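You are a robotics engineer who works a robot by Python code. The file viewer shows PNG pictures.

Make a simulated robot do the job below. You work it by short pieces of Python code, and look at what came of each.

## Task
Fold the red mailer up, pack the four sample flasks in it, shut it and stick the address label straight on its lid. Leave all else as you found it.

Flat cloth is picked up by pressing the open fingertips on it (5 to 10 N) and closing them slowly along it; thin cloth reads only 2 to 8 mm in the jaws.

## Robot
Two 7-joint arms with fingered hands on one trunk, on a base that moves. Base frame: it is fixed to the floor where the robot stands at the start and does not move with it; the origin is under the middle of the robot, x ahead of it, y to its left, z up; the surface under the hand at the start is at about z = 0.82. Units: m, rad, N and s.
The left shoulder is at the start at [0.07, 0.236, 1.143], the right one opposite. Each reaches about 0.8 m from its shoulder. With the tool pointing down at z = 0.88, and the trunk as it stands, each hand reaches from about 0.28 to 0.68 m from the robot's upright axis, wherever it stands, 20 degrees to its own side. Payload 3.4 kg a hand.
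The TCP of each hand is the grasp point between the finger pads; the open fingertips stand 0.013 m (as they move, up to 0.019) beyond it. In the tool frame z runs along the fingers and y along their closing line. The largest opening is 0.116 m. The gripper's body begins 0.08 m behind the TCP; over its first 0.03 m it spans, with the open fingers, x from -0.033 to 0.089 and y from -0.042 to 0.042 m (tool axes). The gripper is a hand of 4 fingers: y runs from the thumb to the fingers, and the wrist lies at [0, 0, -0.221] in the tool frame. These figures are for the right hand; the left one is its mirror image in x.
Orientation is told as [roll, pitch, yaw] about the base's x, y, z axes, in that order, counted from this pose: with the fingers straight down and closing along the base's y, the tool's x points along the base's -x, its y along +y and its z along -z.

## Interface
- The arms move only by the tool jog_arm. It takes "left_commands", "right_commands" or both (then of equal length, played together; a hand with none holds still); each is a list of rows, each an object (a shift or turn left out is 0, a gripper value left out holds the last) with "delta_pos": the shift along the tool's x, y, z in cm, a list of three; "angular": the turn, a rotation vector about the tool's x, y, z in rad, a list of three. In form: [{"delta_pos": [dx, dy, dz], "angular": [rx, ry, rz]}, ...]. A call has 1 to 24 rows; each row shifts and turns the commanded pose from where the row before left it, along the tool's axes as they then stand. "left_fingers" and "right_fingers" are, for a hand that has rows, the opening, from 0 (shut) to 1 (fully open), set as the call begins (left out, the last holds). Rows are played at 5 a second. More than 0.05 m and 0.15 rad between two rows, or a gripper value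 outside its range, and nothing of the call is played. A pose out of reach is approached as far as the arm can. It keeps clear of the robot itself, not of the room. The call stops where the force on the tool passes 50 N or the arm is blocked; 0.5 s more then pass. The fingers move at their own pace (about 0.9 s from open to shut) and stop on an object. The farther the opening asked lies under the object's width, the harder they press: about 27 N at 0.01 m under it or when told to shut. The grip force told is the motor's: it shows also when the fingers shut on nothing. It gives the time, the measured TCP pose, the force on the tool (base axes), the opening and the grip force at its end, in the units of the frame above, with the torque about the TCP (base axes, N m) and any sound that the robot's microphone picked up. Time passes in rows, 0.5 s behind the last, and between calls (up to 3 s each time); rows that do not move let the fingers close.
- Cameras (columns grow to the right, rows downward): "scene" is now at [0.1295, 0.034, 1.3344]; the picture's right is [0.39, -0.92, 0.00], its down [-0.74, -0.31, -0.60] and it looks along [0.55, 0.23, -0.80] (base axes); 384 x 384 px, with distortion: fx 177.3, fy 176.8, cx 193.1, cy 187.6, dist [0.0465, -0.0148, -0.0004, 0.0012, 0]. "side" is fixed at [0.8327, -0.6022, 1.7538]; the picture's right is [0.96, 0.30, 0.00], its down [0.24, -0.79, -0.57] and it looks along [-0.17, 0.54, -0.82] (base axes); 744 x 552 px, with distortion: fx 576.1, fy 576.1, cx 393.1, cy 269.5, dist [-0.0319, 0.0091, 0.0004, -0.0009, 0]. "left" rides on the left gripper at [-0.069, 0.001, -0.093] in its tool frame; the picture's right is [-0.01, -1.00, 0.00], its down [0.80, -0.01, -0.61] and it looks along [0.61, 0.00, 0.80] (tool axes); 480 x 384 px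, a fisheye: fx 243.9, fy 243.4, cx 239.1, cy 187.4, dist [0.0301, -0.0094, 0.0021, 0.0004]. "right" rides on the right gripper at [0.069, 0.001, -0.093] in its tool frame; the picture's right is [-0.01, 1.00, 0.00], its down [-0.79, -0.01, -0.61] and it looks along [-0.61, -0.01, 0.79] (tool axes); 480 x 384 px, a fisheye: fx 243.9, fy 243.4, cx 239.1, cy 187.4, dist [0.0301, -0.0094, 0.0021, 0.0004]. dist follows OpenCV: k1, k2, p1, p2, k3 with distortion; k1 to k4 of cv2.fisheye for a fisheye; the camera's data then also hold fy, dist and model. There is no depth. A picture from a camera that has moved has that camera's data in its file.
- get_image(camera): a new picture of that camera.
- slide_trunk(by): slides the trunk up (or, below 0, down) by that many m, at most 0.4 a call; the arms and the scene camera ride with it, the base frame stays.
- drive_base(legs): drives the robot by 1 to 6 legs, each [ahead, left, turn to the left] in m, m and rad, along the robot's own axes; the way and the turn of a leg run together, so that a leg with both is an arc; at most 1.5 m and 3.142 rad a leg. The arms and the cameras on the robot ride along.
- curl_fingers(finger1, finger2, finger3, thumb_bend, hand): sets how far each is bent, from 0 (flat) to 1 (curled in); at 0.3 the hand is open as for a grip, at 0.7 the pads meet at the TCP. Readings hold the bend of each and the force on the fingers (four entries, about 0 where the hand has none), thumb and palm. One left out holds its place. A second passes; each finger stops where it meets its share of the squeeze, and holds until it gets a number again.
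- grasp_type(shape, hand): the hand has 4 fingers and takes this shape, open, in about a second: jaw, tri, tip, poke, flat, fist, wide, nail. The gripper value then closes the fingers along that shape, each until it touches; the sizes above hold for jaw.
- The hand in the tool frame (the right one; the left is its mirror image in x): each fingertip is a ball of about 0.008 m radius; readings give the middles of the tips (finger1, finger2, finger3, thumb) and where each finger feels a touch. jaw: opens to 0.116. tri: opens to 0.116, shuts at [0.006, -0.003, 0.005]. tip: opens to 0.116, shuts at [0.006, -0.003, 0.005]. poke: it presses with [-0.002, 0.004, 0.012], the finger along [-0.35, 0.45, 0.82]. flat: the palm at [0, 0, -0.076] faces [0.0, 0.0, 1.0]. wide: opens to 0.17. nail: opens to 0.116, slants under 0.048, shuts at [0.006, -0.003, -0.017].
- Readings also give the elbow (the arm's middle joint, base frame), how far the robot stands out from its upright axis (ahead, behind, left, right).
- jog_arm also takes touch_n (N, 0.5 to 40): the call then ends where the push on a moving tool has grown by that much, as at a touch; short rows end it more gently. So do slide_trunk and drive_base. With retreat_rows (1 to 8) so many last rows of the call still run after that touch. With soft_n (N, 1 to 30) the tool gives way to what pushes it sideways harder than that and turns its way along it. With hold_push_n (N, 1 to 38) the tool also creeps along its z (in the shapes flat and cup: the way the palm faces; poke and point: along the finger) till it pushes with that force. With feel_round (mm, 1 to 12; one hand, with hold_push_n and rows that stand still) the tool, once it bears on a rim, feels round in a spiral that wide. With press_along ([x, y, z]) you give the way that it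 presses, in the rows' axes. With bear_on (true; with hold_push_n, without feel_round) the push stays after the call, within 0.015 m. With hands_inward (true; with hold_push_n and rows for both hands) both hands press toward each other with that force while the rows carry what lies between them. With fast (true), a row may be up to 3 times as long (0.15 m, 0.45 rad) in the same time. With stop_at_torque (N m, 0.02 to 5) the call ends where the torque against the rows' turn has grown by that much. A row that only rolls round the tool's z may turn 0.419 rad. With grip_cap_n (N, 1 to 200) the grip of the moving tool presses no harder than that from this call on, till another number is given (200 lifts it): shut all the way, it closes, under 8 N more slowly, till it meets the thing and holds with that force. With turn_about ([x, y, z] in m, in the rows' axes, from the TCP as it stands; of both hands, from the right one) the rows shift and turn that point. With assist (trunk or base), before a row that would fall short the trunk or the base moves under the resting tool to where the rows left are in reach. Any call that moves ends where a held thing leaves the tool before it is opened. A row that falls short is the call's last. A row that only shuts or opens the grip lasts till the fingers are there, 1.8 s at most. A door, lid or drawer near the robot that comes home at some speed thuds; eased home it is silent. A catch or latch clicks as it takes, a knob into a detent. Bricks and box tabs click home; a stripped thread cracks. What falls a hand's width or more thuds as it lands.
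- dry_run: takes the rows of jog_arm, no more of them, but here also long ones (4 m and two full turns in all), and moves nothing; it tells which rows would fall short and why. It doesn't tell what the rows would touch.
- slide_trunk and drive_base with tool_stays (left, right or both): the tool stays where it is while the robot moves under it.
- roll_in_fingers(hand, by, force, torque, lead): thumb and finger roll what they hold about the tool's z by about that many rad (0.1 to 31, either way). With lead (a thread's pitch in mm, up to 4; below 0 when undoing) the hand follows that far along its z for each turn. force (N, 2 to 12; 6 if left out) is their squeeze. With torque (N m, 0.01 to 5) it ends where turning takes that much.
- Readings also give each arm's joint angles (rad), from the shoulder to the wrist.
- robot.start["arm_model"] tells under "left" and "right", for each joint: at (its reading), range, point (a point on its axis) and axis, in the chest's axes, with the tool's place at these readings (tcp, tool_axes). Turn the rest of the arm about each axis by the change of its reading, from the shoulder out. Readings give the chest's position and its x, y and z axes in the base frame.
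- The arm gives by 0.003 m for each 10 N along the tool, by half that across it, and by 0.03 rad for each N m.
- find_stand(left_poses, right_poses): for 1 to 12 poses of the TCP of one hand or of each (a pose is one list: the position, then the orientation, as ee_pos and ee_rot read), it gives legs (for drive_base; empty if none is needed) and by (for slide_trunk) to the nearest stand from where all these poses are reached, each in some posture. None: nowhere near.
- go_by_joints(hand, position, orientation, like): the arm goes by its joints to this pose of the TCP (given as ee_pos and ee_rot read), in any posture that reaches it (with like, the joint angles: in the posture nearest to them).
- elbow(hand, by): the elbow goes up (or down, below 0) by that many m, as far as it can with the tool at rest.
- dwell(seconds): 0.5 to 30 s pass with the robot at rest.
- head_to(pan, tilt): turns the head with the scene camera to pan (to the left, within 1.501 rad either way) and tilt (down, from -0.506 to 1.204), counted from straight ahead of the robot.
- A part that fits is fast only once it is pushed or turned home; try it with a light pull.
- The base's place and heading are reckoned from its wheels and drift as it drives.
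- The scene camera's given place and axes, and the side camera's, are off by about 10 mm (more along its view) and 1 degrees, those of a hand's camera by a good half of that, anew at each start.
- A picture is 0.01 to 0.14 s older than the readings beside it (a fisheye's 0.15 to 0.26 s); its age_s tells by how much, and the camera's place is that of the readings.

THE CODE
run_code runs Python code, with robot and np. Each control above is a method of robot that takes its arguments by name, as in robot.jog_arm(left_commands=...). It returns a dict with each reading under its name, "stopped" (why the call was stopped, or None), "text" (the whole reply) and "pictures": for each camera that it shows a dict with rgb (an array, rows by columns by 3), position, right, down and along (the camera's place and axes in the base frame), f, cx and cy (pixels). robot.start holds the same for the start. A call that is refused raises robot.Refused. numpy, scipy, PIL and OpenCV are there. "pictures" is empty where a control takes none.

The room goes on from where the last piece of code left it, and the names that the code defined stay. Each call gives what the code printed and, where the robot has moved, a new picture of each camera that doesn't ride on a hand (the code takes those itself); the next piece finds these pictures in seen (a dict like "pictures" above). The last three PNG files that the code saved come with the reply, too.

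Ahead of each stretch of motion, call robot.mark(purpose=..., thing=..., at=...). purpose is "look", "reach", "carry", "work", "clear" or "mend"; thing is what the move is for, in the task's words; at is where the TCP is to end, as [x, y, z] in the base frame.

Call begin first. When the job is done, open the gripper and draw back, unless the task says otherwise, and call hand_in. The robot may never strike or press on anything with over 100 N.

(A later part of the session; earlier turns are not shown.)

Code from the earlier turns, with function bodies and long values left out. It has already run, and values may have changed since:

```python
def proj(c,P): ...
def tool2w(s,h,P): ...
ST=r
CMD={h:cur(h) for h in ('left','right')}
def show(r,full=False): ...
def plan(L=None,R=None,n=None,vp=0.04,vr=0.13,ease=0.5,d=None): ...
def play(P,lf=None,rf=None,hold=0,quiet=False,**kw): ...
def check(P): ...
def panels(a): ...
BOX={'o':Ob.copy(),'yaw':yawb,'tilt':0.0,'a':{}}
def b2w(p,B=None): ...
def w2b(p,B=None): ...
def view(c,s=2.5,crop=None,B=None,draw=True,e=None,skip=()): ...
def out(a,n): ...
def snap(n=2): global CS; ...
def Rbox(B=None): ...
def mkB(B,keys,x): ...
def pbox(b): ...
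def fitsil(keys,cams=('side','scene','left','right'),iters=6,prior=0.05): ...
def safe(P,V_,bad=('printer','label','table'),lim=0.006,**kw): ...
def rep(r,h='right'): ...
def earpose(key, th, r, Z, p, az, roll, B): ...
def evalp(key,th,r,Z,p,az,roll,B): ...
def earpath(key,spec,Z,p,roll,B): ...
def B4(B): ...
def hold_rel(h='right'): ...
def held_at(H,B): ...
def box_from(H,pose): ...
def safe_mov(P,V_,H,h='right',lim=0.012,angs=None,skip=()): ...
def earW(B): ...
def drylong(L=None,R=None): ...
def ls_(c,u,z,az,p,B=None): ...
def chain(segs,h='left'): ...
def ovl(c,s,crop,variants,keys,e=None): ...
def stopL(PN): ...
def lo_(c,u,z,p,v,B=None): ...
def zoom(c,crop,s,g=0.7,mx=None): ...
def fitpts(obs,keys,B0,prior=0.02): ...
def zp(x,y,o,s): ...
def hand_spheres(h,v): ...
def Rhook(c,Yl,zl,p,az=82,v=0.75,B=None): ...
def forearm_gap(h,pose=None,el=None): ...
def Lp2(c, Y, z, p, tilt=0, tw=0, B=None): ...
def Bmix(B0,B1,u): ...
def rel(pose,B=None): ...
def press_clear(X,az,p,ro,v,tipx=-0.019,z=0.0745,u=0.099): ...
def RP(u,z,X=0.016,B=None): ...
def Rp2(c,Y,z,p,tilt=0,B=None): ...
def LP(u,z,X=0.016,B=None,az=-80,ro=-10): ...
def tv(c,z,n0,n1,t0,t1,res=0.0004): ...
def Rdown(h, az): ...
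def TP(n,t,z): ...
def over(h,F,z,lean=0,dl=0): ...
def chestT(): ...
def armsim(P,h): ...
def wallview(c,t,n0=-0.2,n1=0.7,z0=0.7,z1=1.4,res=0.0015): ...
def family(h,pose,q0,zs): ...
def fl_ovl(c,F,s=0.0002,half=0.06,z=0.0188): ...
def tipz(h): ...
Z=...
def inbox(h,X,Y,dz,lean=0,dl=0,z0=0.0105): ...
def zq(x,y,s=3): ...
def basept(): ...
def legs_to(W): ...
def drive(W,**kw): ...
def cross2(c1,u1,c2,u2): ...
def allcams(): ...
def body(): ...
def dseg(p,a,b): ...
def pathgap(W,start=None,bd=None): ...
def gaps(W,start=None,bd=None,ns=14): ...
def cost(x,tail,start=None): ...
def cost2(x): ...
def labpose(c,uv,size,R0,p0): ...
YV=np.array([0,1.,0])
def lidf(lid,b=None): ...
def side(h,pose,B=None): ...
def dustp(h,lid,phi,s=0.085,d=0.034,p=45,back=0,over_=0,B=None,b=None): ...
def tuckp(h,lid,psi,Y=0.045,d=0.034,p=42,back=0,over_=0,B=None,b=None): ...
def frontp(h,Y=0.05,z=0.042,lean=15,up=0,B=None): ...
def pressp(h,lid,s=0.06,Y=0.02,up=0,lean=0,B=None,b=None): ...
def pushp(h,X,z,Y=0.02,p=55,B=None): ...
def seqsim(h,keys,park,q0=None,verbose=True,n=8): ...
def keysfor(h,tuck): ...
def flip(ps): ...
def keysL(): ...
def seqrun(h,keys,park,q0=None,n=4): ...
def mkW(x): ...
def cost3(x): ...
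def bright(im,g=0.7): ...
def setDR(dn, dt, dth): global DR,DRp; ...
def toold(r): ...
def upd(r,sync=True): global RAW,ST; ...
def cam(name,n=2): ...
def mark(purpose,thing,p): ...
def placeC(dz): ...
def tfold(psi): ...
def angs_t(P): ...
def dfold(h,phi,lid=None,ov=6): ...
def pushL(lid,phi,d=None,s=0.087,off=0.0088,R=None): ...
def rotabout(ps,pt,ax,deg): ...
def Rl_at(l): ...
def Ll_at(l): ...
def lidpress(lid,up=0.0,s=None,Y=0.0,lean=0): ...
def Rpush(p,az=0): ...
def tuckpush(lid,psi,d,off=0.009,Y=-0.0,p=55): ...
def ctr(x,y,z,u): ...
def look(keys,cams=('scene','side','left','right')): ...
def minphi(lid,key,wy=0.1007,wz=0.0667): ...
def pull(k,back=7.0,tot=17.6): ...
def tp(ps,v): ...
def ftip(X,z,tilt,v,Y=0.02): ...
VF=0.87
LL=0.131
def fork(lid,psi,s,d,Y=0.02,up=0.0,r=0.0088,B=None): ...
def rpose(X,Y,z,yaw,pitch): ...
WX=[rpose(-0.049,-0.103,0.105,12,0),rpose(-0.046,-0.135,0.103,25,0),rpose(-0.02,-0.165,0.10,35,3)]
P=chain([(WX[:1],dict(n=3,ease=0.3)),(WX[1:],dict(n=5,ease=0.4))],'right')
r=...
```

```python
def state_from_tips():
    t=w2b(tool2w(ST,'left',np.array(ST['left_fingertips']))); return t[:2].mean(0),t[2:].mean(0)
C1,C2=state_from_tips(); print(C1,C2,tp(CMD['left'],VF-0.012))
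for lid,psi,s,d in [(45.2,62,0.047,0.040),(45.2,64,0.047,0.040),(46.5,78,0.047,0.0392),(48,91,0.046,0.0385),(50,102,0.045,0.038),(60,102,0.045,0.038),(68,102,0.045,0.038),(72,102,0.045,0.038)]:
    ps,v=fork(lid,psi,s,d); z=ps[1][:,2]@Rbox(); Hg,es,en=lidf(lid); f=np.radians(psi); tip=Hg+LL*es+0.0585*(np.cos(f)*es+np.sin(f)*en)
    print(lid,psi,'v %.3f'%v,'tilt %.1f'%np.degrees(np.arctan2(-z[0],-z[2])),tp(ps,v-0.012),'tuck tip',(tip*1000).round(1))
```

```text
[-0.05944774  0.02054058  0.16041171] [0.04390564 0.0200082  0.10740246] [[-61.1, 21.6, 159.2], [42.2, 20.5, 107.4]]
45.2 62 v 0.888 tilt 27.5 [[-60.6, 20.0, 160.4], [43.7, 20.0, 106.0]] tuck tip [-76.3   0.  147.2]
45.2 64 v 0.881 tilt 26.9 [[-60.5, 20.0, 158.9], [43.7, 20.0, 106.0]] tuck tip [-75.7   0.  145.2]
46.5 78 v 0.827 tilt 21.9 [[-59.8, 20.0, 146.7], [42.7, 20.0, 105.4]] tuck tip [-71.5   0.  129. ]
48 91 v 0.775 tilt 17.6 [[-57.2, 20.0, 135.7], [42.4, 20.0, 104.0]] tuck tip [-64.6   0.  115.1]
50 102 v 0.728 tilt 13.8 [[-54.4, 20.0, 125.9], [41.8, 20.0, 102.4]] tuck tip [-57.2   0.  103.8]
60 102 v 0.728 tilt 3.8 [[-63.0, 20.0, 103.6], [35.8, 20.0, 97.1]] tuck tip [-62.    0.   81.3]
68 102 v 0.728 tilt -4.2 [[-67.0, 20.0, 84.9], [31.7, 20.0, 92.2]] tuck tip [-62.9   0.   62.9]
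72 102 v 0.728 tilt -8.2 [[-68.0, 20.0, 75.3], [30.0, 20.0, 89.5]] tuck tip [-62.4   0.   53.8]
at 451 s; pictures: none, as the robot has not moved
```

```python
psE,vE=fork(50,102,0.045,0.038)
mark('work','tuck flap of the red mailer',psE[0])
ps,v=fork(46.5,78,0.047,0.0392)
P=plan(L=[ps],n=3,ease=0.3)
if check(P):
    r=play(P,lf=v-0.008,hold=1,touch_n=10); BOX['a'].update(lid=46.5,tuck=76); look(['x','y','yaw','lid','tuck'])
```

```text
3 rows: every row is in reach
t: 452.0
left_ee_pos: [0.5046, 0.2956, 0.9532]
left_ee_rot: [0.376, 0.0, 1.594]
left_wrist_force: [0.5, 1.9, 4.0]
left_finger_gap: 0.0943
left_grasp_force: 1.3
left_finger forces: [1.7, 1.1, 1.0, 0.0, 0.4, 0.0]
left_touch: [[-0.0191, 0.0461, 0.0089], [0.0189, 0.0466, 0.0094], [0.0194, -0.0498, 0.012], [-0.0178, -0.0495, 0.0117]]
left_joint angles: [1.81, 0.326, -1.902, 1.218, -1.019, 1.698, 0.73]
left_elbow: [0.3378, 0.4724, 1.1979]
right_ee_pos: [0.4938, 0.1121, 0.9188]
right_ee_rot: [0.08, -1.448, 0.545]
right_wrist_force: [0.7, 0.7, 0.1]
right_finger_gap: 0.0252
right_grasp_force: 0.0
right_finger forces: [0.0, 0.1, 0.0, 0.1, 0.0, 0.0]
right_joint angles: [1.688, 0.775, -2.553, 2.375, -0.756, -1.276, 0.648]
right_elbow: [0.3706, -0.2425, 1.1464]
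left joints allow a turn about the tool's z of: [3.84, -2.443]
left off plan mm [-0.1 -0.4  0.7] deg 0.4
box n,t [0.5205 0.2363] dz 0.0005 yaw rel -4.4 tilt 0.0 roll 0.0 {'f': 87.5, 'efL': 90.0, 'efR': 90.0, 'b': 87.4, 'lid': 45.9, 'ebR': 90.0, 'tuck': 77.3, 'oR': 90.0, 'sR': 90.0, 'iR': 180.0, 'dL': 85.0, 'oL': 90.0, 'ebL': 90.0, 'sL': 90.0, 'iL': 180.0, 'dR': 86.0}
{'scene': 120, 'side': 78, 'left': 86, 'right': 100} rms 1.18
left tips [[-56.6, 39.2, 145.7], [-57.5, 0.9, 144.7], [39.7, 0.4, 106.1], [40.8, 37.4, 107.3]] F [0.5 1.9 4. ] [0.4, 0.39, 0.39, 0.37]
right tips [[-31.4, -145.7, 77.3], [-27.6, -144.6, 115.6], [-6.0, -176.0, 115.2], [-8.3, -178.7, 77.4]] F [0.7 0.7 0.1] [0.62, 0.62, 0.62, 0.61]
at 452 s; pictures: scene, side, b.png, a.png
```

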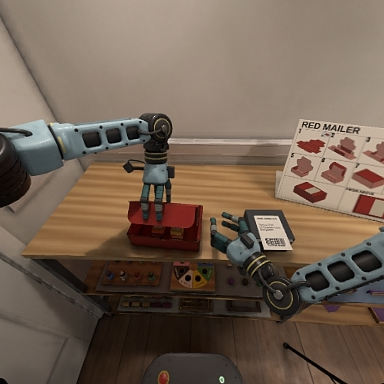

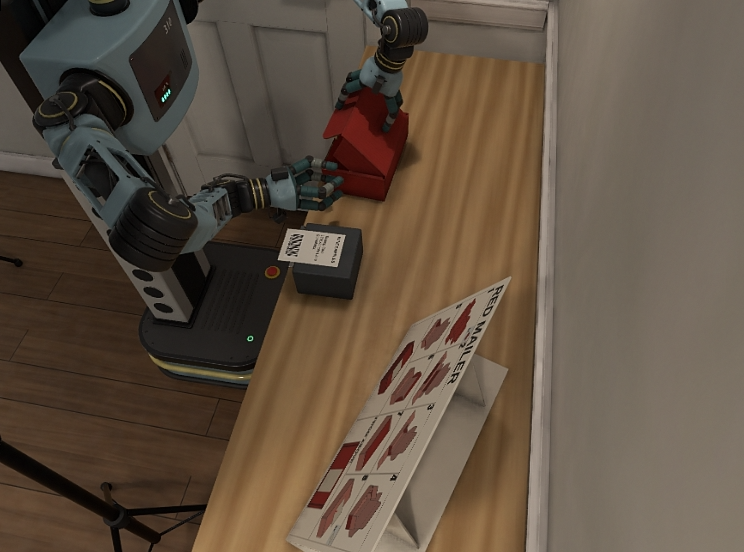

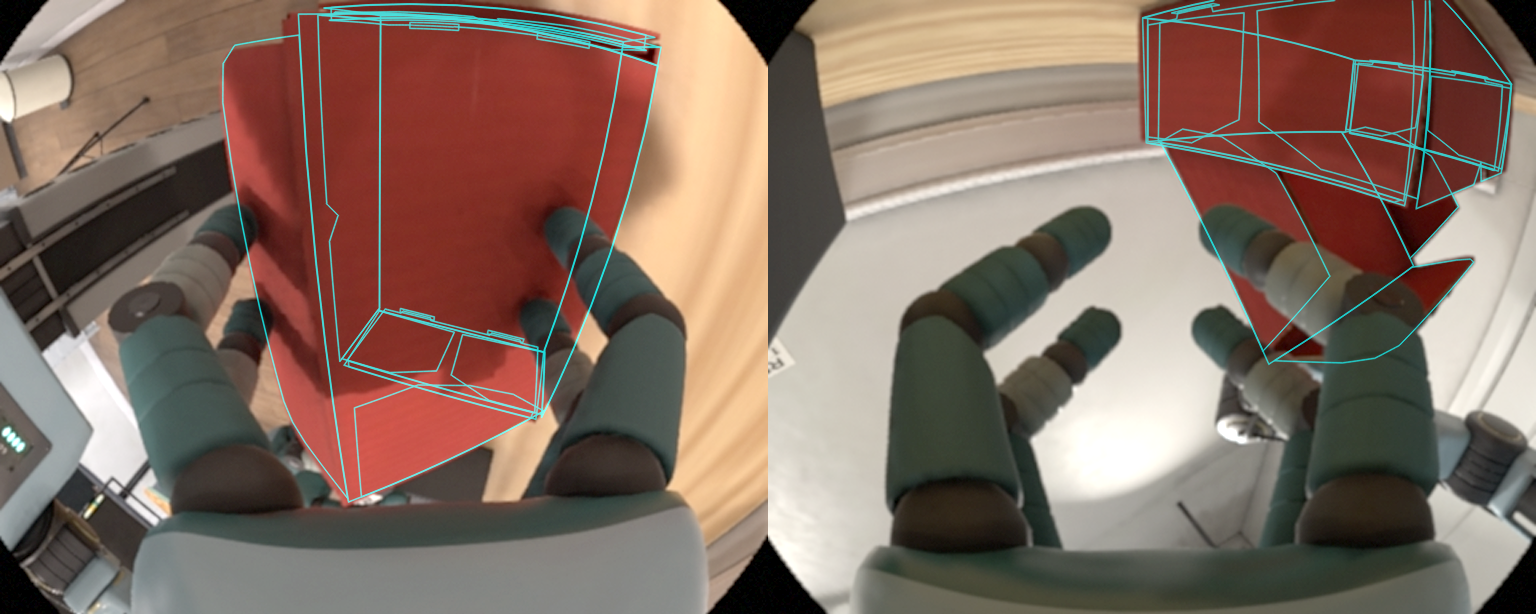

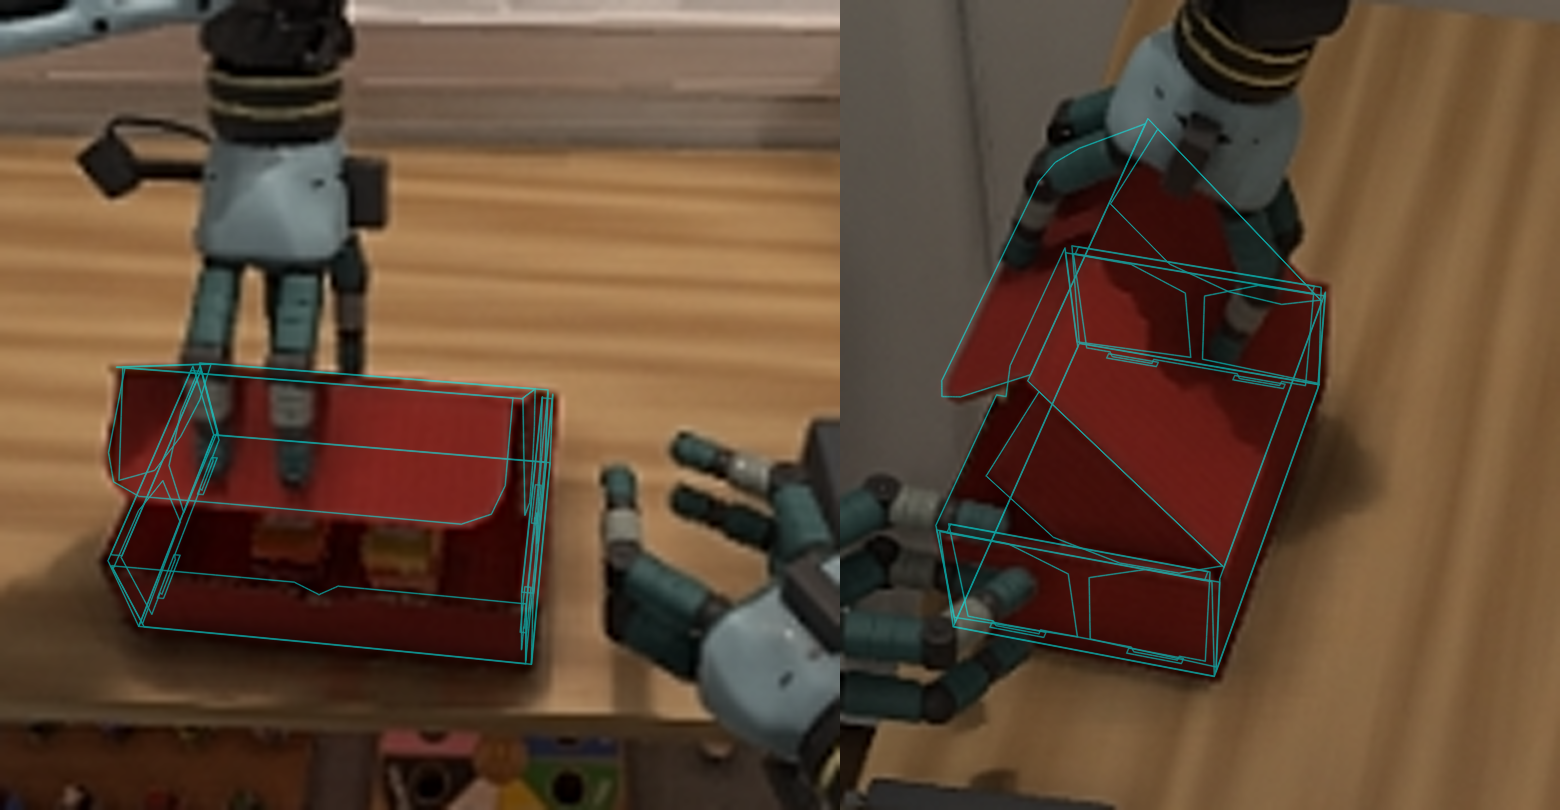

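```python
ps,v=fork(48,91,0.046,0.0385)
P=plan(L=[ps],n=3,ease=0.3)
if check(P):
    r=play(P,lf=v,hold=1,touch_n=10); BOX['a'].update(lid=48,tuck=90); look(['x','y','yaw','lid','tuck']); print(tp(ps,v-0.012))
```

```text
3 rows: every row is in reach
t: 453.8
left_ee_pos: [0.5035, 0.2947, 0.9477]
left_ee_rot: [0.305, 0.003, 1.596]
left_wrist_force: [-1.0, 1.6, 4.0]
left_finger_gap: 0.0911
left_grasp_force: 3.5
left_finger forces: [2.3, 1.7, 1.4, 0.0, 0.2, 0.1]
left_touch: [[-0.0188, 0.0455, 0.0081], [0.0191, 0.0452, 0.0084], [0.0192, -0.0471, 0.0124], -]
left_joint angles: [1.827, 0.372, -1.908, 1.316, -1.061, 1.621, 0.771]
left_elbow: [0.3333, 0.4822, 1.2007]
right_ee_pos: [0.4937, 0.1121, 0.9188]
right_ee_rot: [0.08, -1.448, 0.545]
right_wrist_force: [-0.2, 0.4, -0.4]
right_finger_gap: 0.0252
right_grasp_force: 0.1
right_finger forces: [0.0, 0.0, 0.0, 0.0, 0.1, 0.1]
right_joint angles: [1.688, 0.773, -2.553, 2.374, -0.756, -1.276, 0.649]
right_elbow: [0.3706, -0.2425, 1.1464]
left joints allow a turn about the tool's z of: [3.84, -2.443]
left off plan mm [-1.6 -1.3  1.3] deg 0.2
box n,t [0.5195 0.2365] dz 0.0005 yaw rel -4.8 tilt 0.0 roll 0.0 {'f': 87.5, 'efL': 90.0, 'efR': 90.0, 'b': 87.4, 'lid': 44.5, 'ebR': 90.0, 'tuck': 86.2, 'oR': 90.0, 'sR': 90.0, 'iR': 180.0, 'dL': 85.0, 'oL': 90.0, 'ebL': 90.0, 'sL': 90.0, 'iL': 180.0, 'dR': 86.0}
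{'scene': 129, 'side': 78, 'left': 91, 'right': 90} rms 1.30
left tips [[-57.7, 37.8, 136.4], [-56.8, -0.6, 134.9], [39.1, 0.9, 105.1], [40.2, 38.0, 106.1]] F [-1.   1.6  4. ] [0.41, 0.4, 0.41, 0.39]
right tips [[-29.5, -146.1, 77.3], [-25.6, -144.9, 115.6], [-3.8, -176.2, 115.2], [-6.1, -178.9, 77.4]] F [-0.2  0.4 -0.4] [0.62, 0.62, 0.62, 0.61]
[[-56.3, 19.5, 135.7], [43.3, 20.2, 104.0]]
at 454 s; pictures: scene, side, b.png, a.png
```

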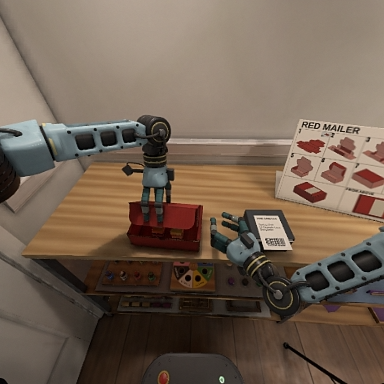

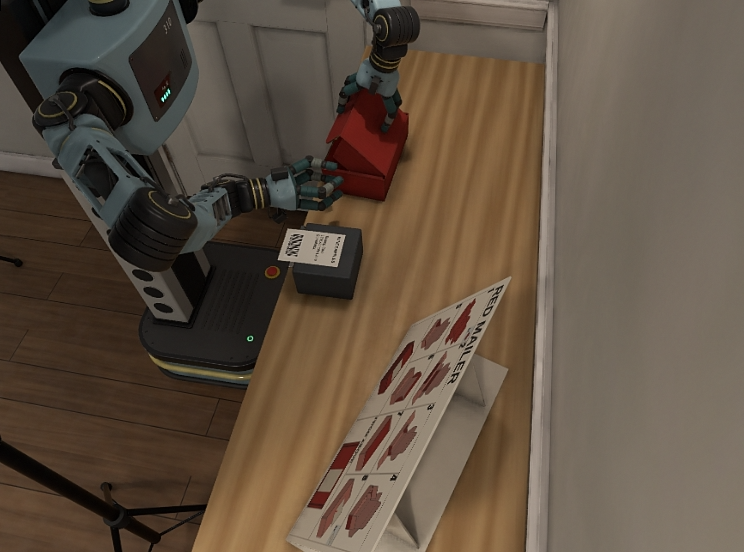

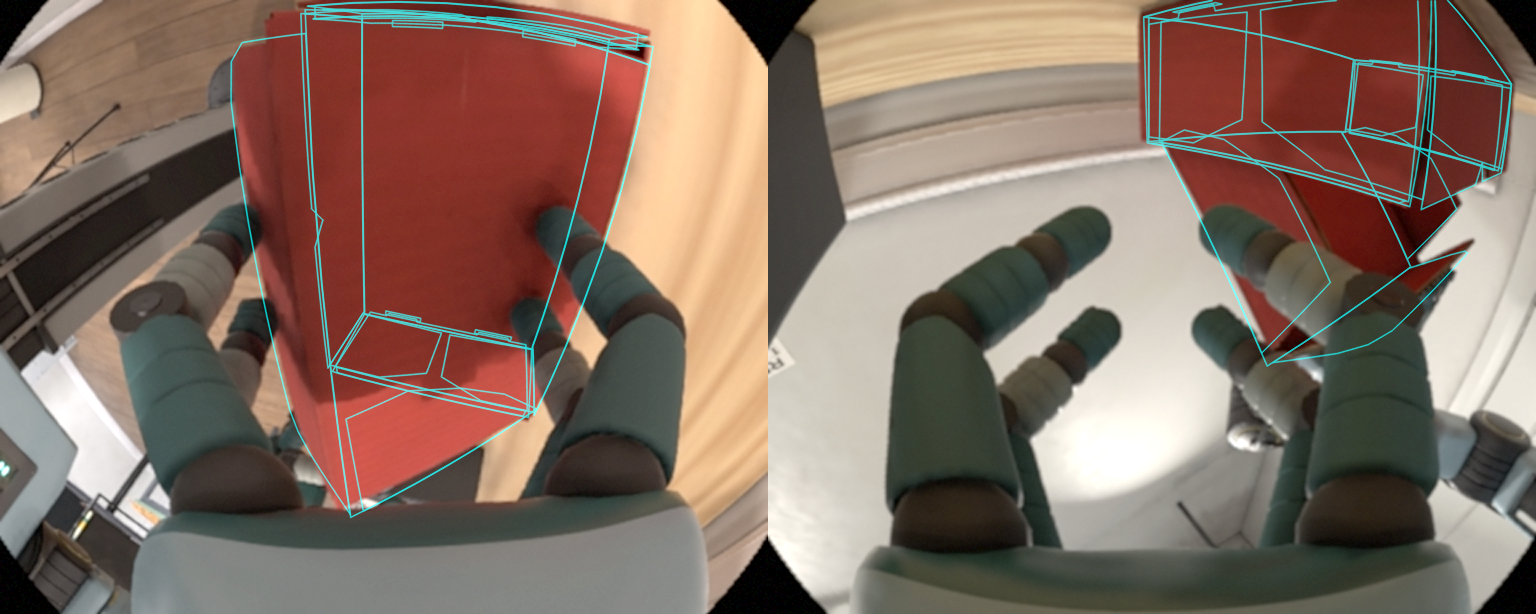

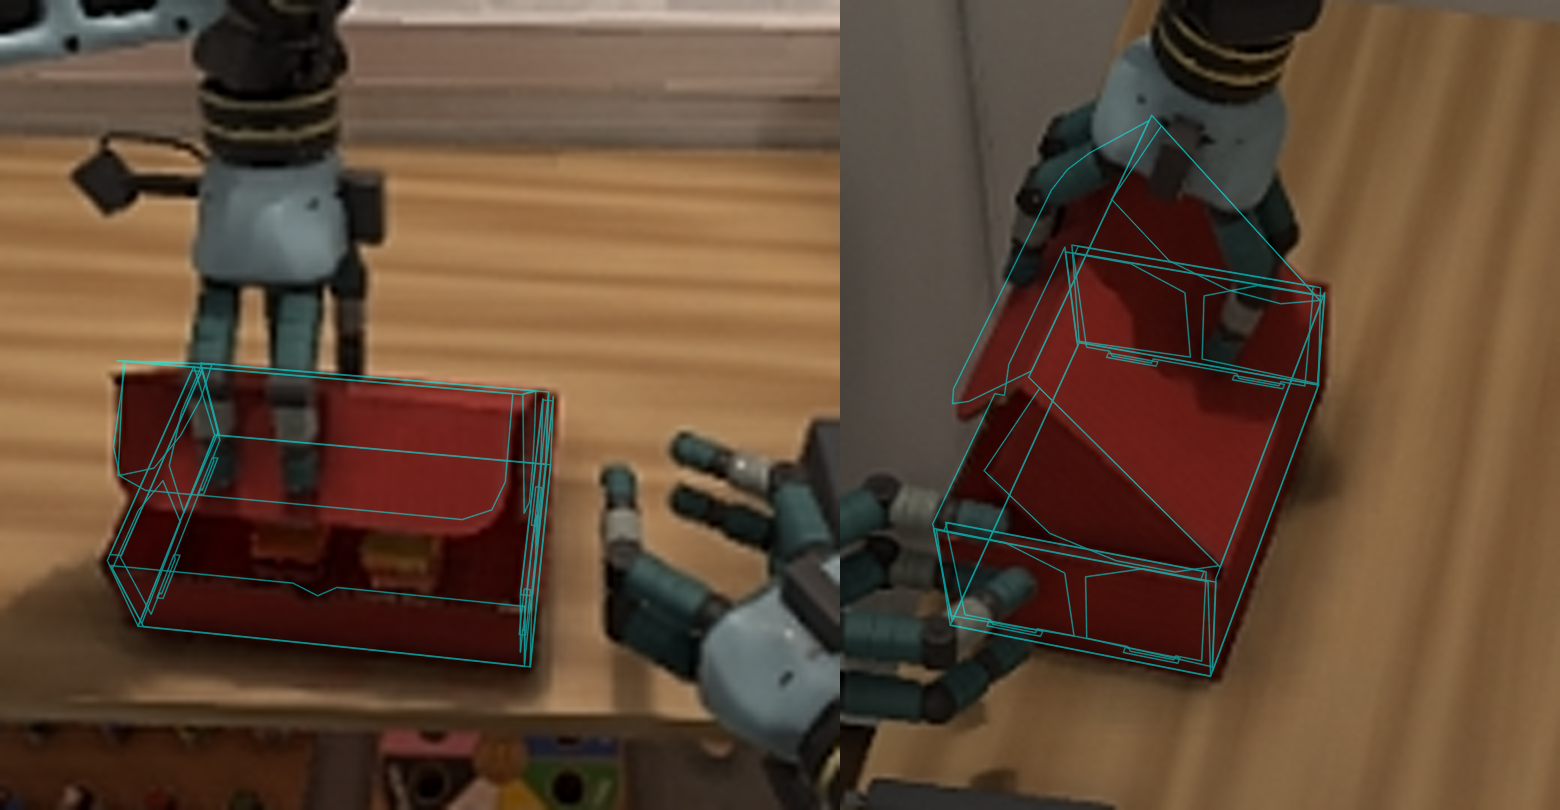

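```python
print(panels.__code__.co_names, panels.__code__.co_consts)
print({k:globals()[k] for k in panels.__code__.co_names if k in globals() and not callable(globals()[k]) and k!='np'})
B_ok=mkB(BOX,['x','y','yaw'],[1.0,-0.2,1.0]); BOX.update(B_ok); BOX['a'].update(lid=48.2,tuck=87); pbox(BOX)
def views():
    out(np.hstack([bright(view(CS['left'],1.6)),bright(view(CS['right'],3.2,(240,0,480,192)))]),'b.png')
    out(np.hstack([bright(view(CS['scene'],6,(110,140,250,275))),bright(view(CS['side'],4.5,(300,50,460,230)))]),'a.png')
views()
```

```text
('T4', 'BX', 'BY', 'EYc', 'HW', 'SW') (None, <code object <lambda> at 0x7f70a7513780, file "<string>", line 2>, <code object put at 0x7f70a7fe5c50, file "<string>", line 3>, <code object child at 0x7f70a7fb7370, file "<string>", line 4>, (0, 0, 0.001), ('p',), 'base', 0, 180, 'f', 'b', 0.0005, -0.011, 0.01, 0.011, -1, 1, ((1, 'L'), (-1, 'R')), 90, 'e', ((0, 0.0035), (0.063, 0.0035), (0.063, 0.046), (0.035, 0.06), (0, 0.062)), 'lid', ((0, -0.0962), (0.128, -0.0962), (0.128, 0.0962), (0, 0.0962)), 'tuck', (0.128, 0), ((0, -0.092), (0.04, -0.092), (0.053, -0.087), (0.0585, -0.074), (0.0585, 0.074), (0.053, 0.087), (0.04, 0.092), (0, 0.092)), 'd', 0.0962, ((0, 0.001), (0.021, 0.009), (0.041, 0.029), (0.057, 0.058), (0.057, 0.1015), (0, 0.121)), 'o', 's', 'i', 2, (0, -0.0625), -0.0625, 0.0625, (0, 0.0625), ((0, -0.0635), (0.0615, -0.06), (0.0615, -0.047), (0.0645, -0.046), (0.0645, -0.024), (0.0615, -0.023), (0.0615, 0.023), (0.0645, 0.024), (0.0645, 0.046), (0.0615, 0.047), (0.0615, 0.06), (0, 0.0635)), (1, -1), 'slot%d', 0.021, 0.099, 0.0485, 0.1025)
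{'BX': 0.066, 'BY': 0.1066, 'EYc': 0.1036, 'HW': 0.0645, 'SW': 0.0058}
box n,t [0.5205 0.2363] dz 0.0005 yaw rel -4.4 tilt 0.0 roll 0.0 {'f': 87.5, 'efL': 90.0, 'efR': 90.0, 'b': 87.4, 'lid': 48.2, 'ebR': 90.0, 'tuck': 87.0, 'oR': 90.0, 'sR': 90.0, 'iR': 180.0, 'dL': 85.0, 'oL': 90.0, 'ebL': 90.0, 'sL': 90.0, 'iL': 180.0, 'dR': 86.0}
at 454 s; pictures: b.png, a.png
```

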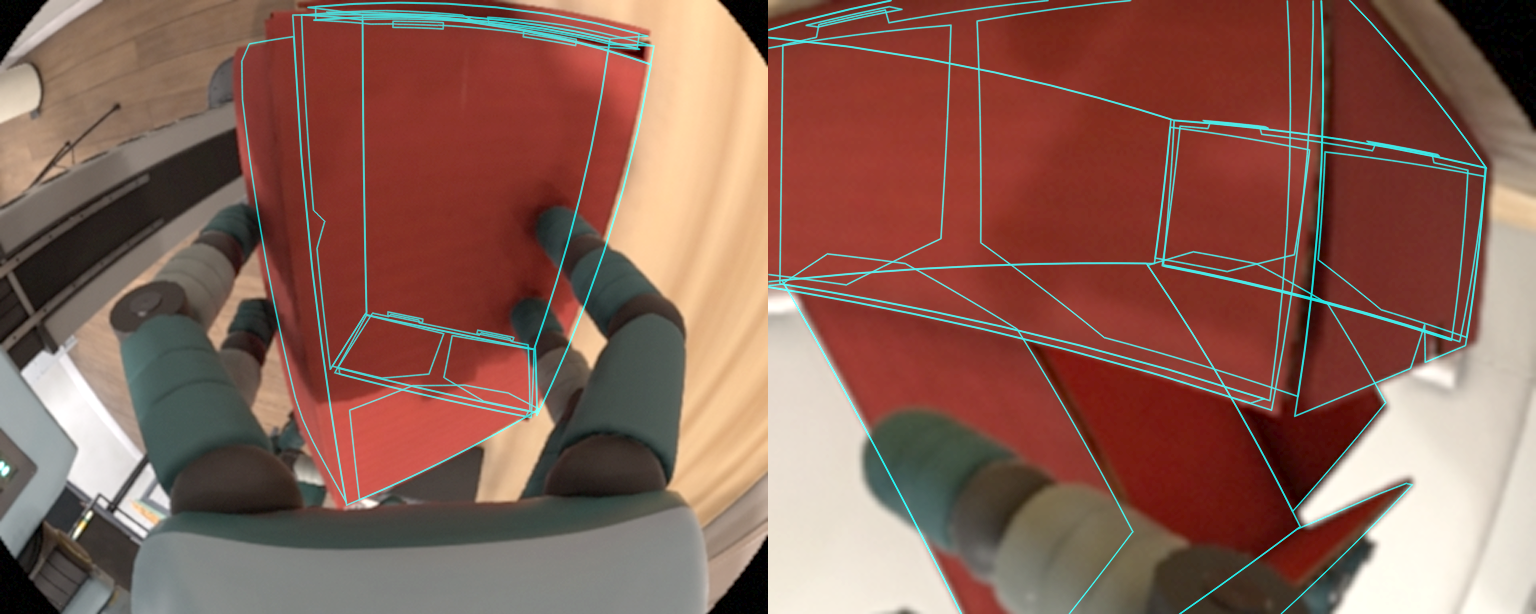

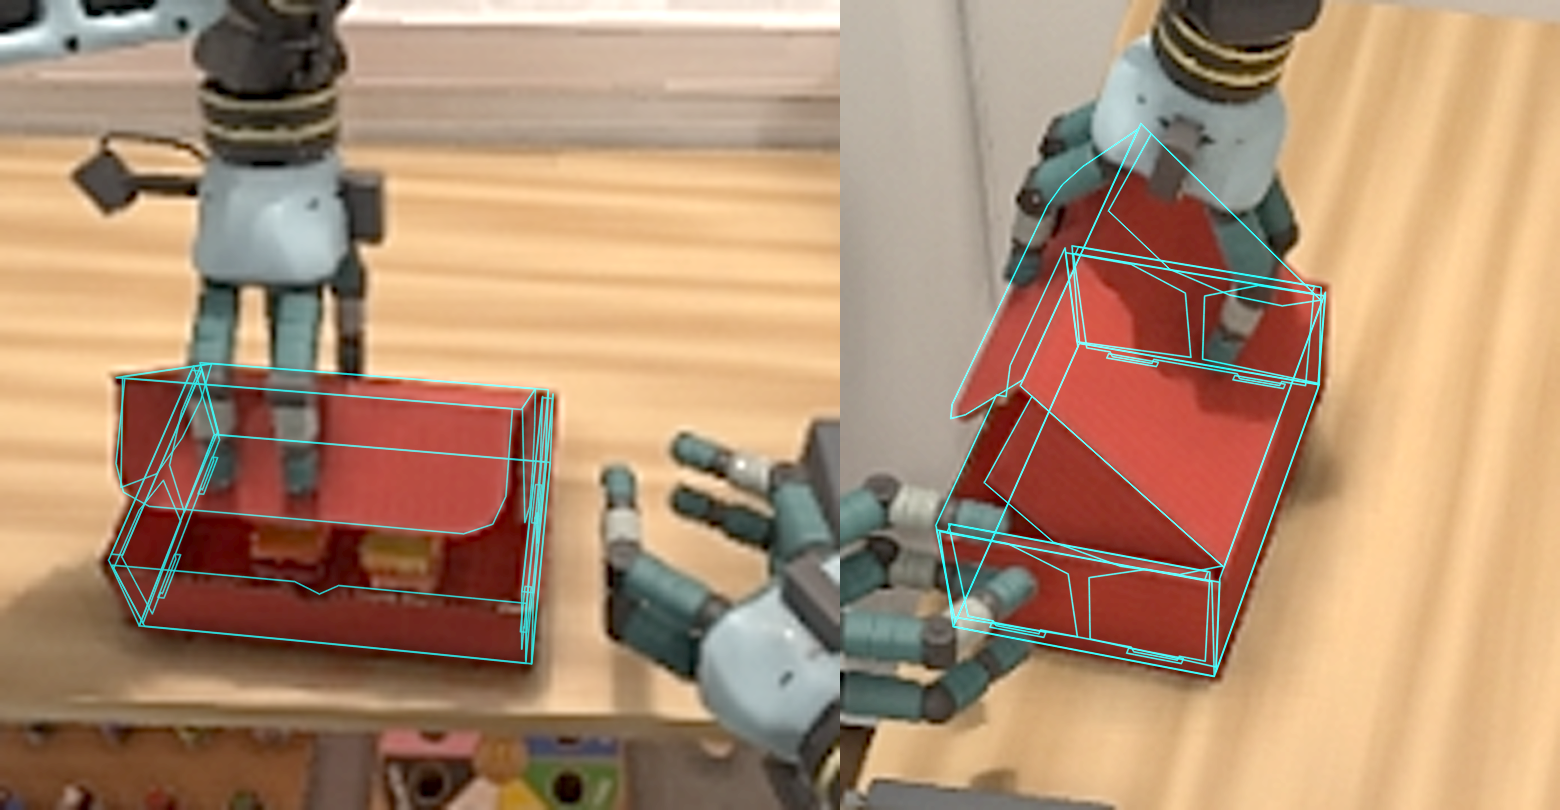

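```python
ps,v=fork(52,104,0.045,0.038); print(v)
P=plan(L=[ps],n=3,ease=0.3)
if check(P):
    r=play(P,lf=v-0.012,hold=1,touch_n=10); BOX['a'].update(lid=52,tuck=100); snap(3); fitsil(['lid','tuck'],cams=('scene','side','right')); rep(ST,'left'); views(); print(tp(ps,v-0.012))
```

```text
0.7174123983244032
3 rows: every row is in reach
t: 455.0
left_ee_pos: [0.5045, 0.2953, 0.9378]
left_ee_rot: [0.196, 0.002, 1.594]
left_wrist_force: [-0.8, 0.4, 3.6]
left_finger_gap: 0.086
left_grasp_force: 5.4
left_finger forces: [2.6, 2.0, 2.2, 0.0, 1.0, 0.1]
left_touch: [[-0.0201, 0.041, 0.0079], [0.019, 0.0419, 0.0081], [0.0195, -0.0443, 0.0106], [-0.0193, -0.0451, 0.0119]]
left_joint angles: [1.854, 0.436, -1.918, 1.463, -1.14, 1.506, 0.838]
left_elbow: [0.3233, 0.5002, 1.2088]
right_ee_pos: [0.4939, 0.1118, 0.9188]
right_ee_rot: [0.082, -1.448, 0.543]
right_wrist_force: [-0.3, 0.5, 1.0]
right_finger_gap: 0.0252
right_grasp_force: 0.1
right_finger forces: [0.0, 0.0, 0.0, 0.0, 0.1, 0.0]
right_joint angles: [1.688, 0.775, -2.553, 2.374, -0.756, -1.276, 0.649]
right_elbow: [0.3706, -0.2425, 1.1464]
left joints allow a turn about the tool's z of: [3.84, -2.443]
left off plan mm [-0.1 -0.6  0. ] deg 0.2
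box n,t [0.5205 0.2363] dz 0.0005 yaw rel -4.4 tilt 0.0 roll 0.0 {'f': 87.5, 'efL': 90.0, 'efR': 90.0, 'b': 87.4, 'lid': 53.5, 'ebR': 90.0, 'tuck': 125.6, 'oR': 90.0, 'sR': 90.0, 'iR': 180.0, 'dL': 85.0, 'oL': 90.0, 'ebL': 90.0, 'sL': 90.0, 'iL': 180.0, 'dR': 86.0}
{'scene': 111, 'side': 66, 'right': 71} rms 1.74
left tips [[-54.1, 38.2, 120.9], [-54.5, -0.3, 120.0], [39.5, 0.2, 101.4], [39.9, 38.1, 100.3]] F [-0.8  0.4  3.6] [0.43, 0.43, 0.43, 0.4]
[[-55.4, 20.0, 120.7], [40.5, 20.0, 101.4]]
at 455 s; pictures: scene, side, b.png, a.png
```

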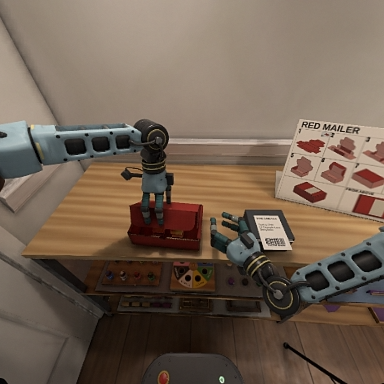

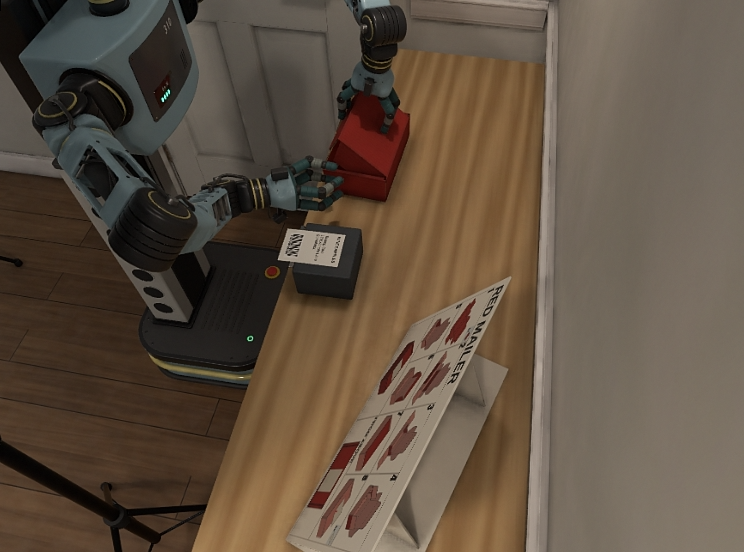

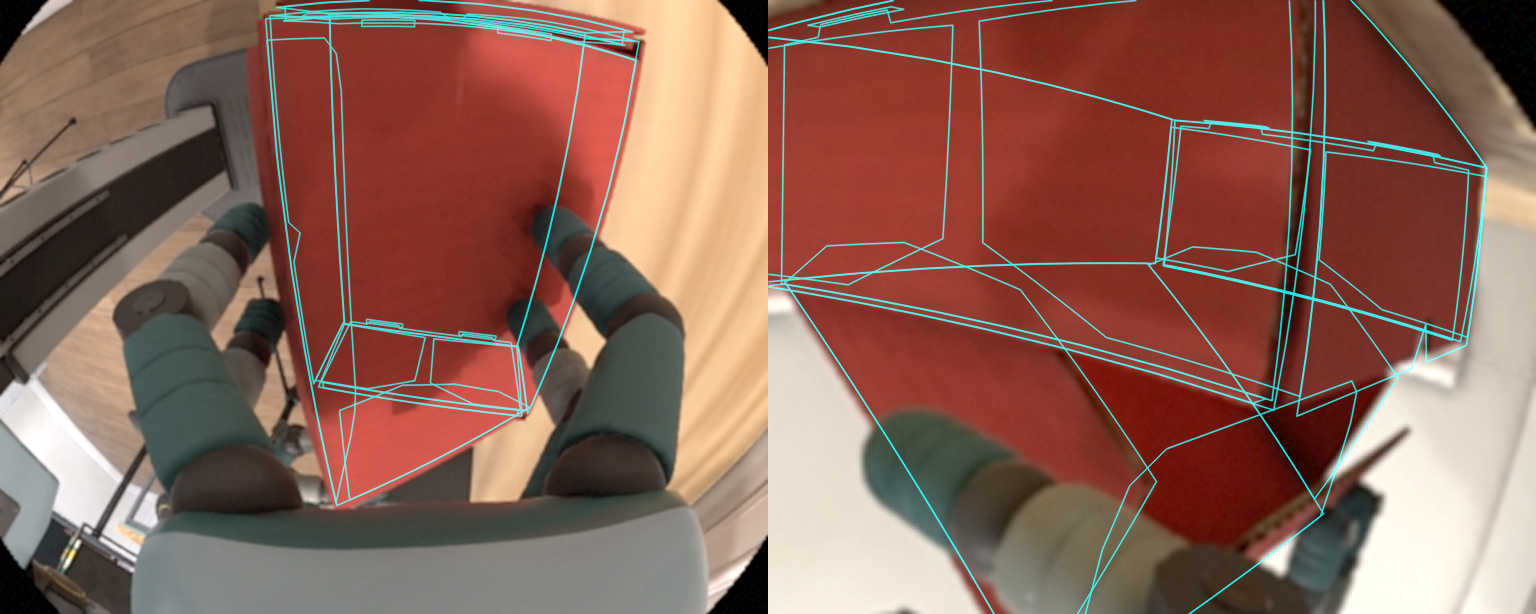

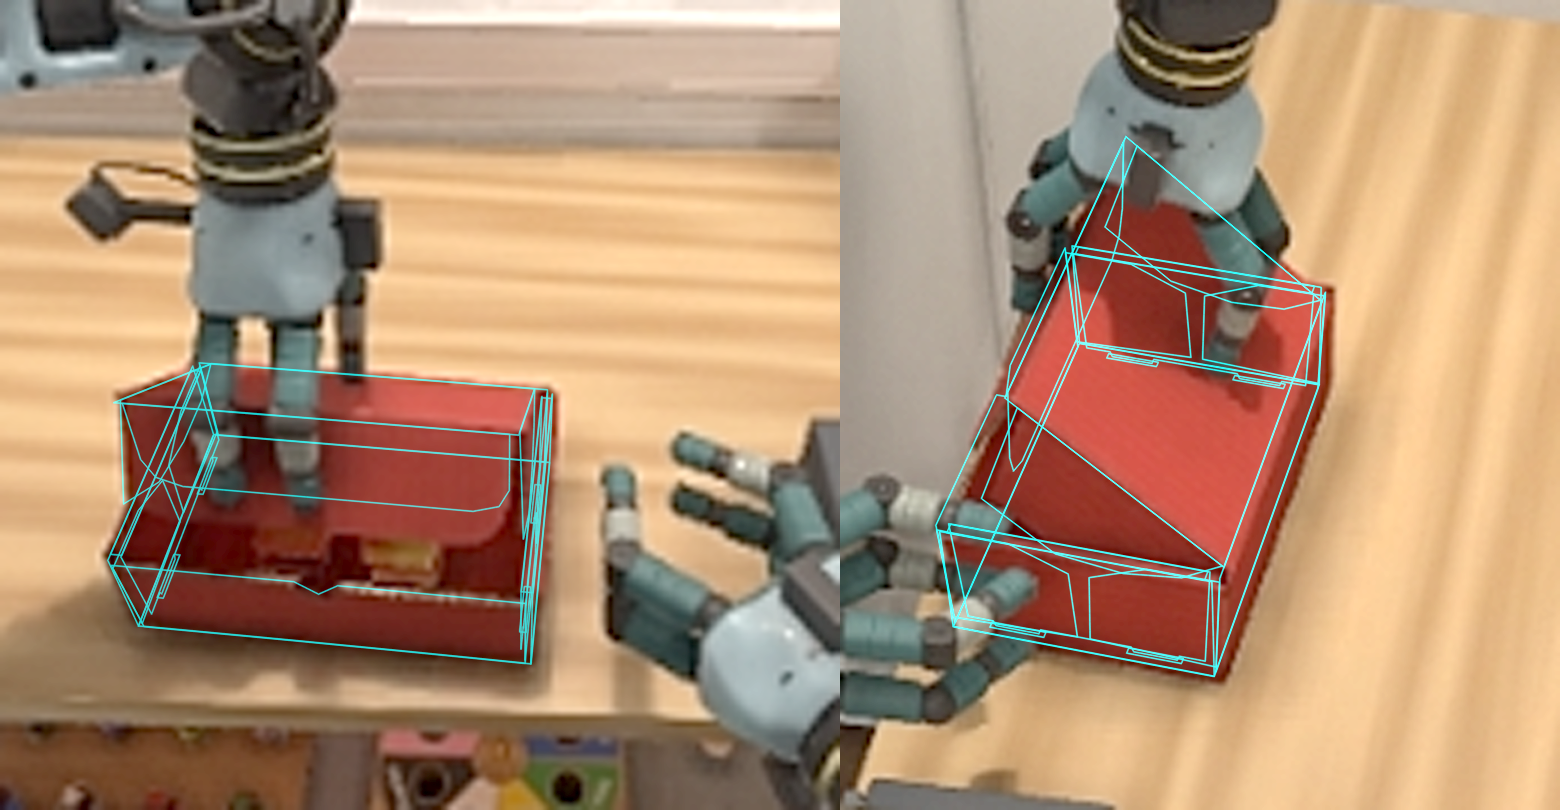

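```python
BOX.update(mkB(BOX,['x'],[3.0])); BOX['a'].update(lid=53,tuck=98); fitsil(['x','y','yaw','lid'],cams=('scene','side','right','left'))
def tucktip(lid,psi,Y,B=None):
    Hg,es,en=lidf(lid); f=np.radians(psi); return b2w(Hg+0.128*es+0.0585*(np.cos(f)*es+np.sin(f)*en)+Y*YV,B)
for psi in (92,95,98,101,104): print(psi,((proj(CS['right'],np.array([tucktip(BOX['a']['lid'],psi,0.074),tucktip(BOX['a']['lid'],psi,-0.074)]))-[240,0]+0.5)*3.2+[768,0]).round())
views()
```

```text
box n,t [0.5225 0.235 ] dz 0.0005 yaw rel -5.4 tilt 0.0 roll 0.0 {'f': 87.5, 'efL': 90.0, 'efR': 90.0, 'b': 87.4, 'lid': 53.2, 'ebR': 90.0, 'tuck': 98.0, 'oR': 90.0, 'sR': 90.0, 'iR': 180.0, 'dL': 85.0, 'oL': 90.0, 'ebL': 90.0, 'sL': 90.0, 'iL': 180.0, 'dR': 86.0}
{'scene': 109, 'side': 64, 'right': 76, 'left': 67} rms 1.30
92 [[1415.  441.]
 [1284.  560.]]
95 [[1410.  433.]
 [1275.  547.]]
98 [[1405.  426.]
 [1266.  534.]]
101 [[1399.  420.]
 [1256.  522.]]
104 [[1393.  413.]
 [1246.  511.]]
at 455 s; pictures: b.png, a.png
```

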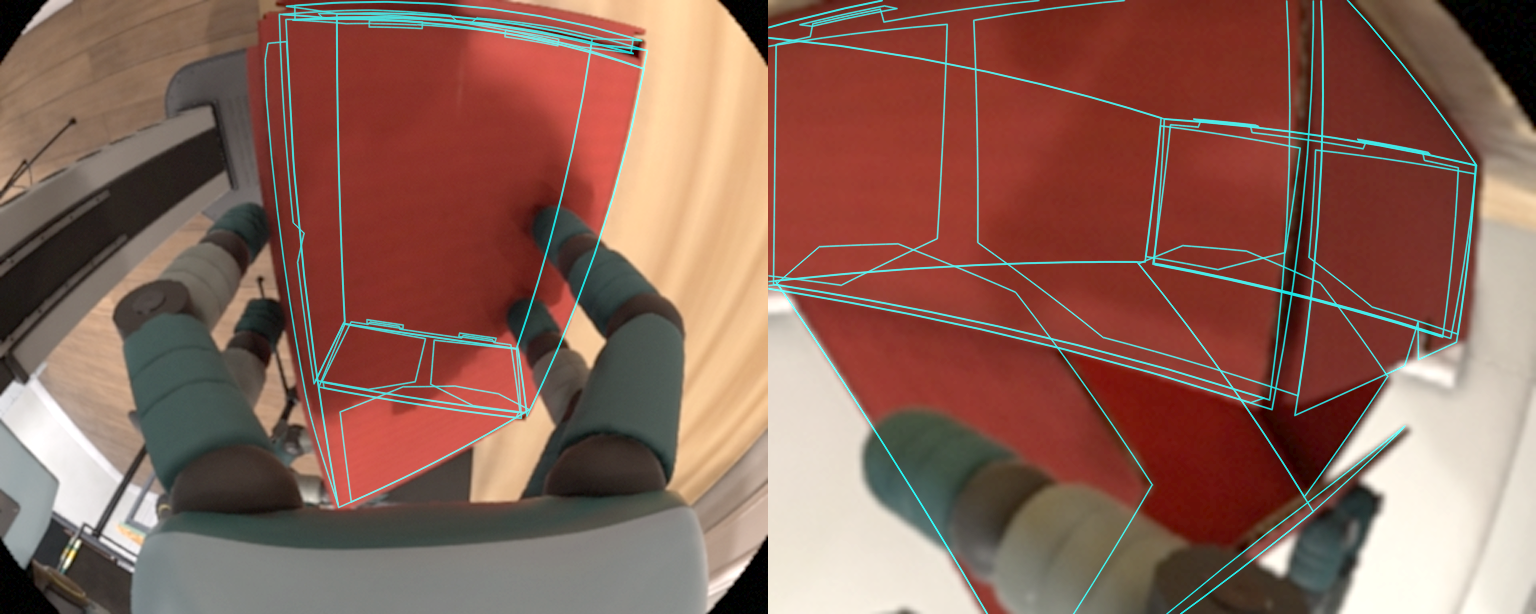

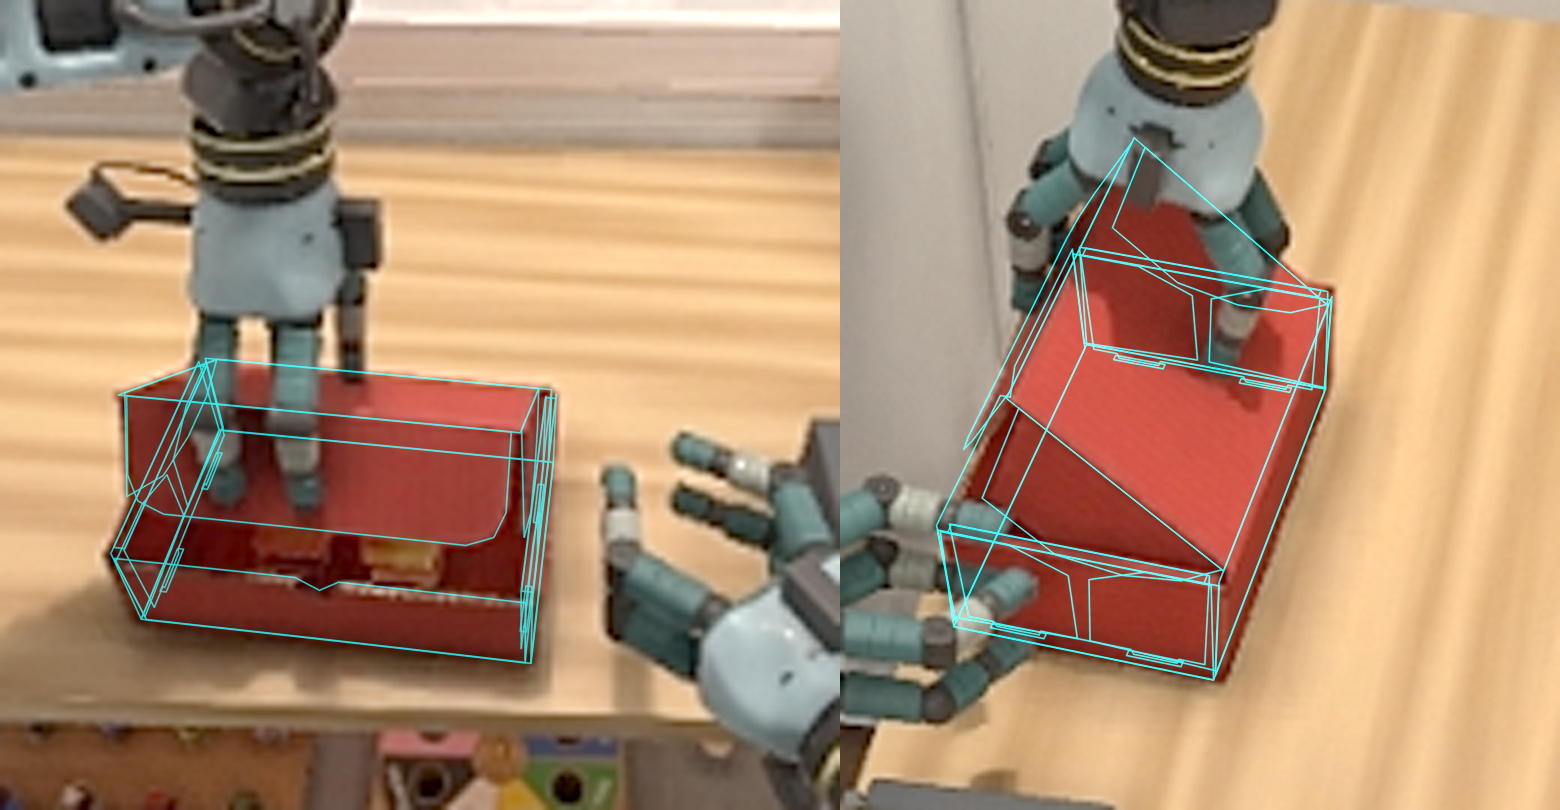

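```python
BOX.update(mkB(BOX,['x','y','yaw'],[0.3,1.3,2.8])); BOX['a'].update(lid=53,tuck=99); pbox(BOX)
hp=b2w(lidf(53)[0]); hy=Rbox()@YV; c3=CMD['left']
W=[rotabout(c3,hp,hy,-a) for a in np.linspace(3,12,4)]
P=plan(L=W,n=5)
if check(P):
    mark('work','lid of the red mailer',rotabout(c3,hp,hy,-18)[0])
    r=play(P,hold=1,touch_n=8); BOX['a'].update(lid=65); snap(3); fitsil(['lid'],cams=('scene','side','right')); rep(ST,'left'); views()
```

```text
box n,t [0.5228 0.2363] dz 0.0005 yaw rel -4.3 tilt 0.0 roll 0.0 {'f': 87.5, 'efL': 90.0, 'efR': 90.0, 'b': 87.4, 'lid': 53.0, 'ebR': 90.0, 'tuck': 99.0, 'oR': 90.0, 'sR': 90.0, 'iR': 180.0, 'dL': 85.0, 'oL': 90.0, 'ebL': 90.0, 'sL': 90.0, 'iL': 180.0, 'dR': 86.0}
5 rows: every row is in reach
t: 456.9
left_ee_pos: [0.497, 0.2954, 0.9225]
left_ee_rot: [-0.023, 0.002, 1.596]
left_wrist_force: [-0.7, -0.1, 3.4]
left_finger_gap: 0.0799
left_grasp_force: 2.1
left_finger forces: [2.1, 1.5, 1.9, 0.1, 1.8, 0.0]
left_touch: [[-0.0193, 0.0381, 0.0072], [0.0196, 0.0377, 0.0075], [0.0193, -0.0432, 0.0109], [-0.0195, -0.0439, 0.0114]]
left_joint angles: [1.902, 0.55, -1.963, 1.754, -1.344, 1.302, 1.023]
left_elbow: [0.305, 0.528, 1.2136]
right_ee_pos: [0.4939, 0.1119, 0.9188]
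right_ee_rot: [0.082, -1.448, 0.543]
right_wrist_force: [0.5, 1.2, 0.7]
right_finger_gap: 0.0252
right_grasp_force: 0.1
right_finger forces: [0.1, 0.0, 0.1, 0.0, 0.1, 0.0]
right_joint angles: [1.688, 0.773, -2.553, 2.374, -0.756, -1.276, 0.649]
right_elbow: [0.3706, -0.2425, 1.1464]
left joints allow a turn about the tool's z of: [4.014, -2.269]
left off plan mm [ 1.2 -0.3  2. ] deg 0.7
box n,t [0.5228 0.2363] dz 0.0005 yaw rel -4.3 tilt 0.0 roll 0.0 {'f': 87.5, 'efL': 90.0, 'efR': 90.0, 'b': 87.4, 'lid': 64.7, 'ebR': 90.0, 'tuck': 99.0, 'oR': 90.0, 'sR': 90.0, 'iR': 180.0, 'dL': 85.0, 'oL': 90.0, 'ebL': 90.0, 'sL': 90.0, 'iL': 180.0, 'dR': 86.0}
{'scene': 109, 'side': 80, 'right': 73} rms 1.30
left tips [[-60.3, 38.1, 94.9], [-61.1, 0.8, 94.5], [31.0, 0.6, 96.2], [30.7, 37.5, 96.2]] F [-0.7 -0.1  3.4] [0.45, 0.45, 0.43, 0.42]
at 457 s; pictures: scene, side, b.png, a.png
```

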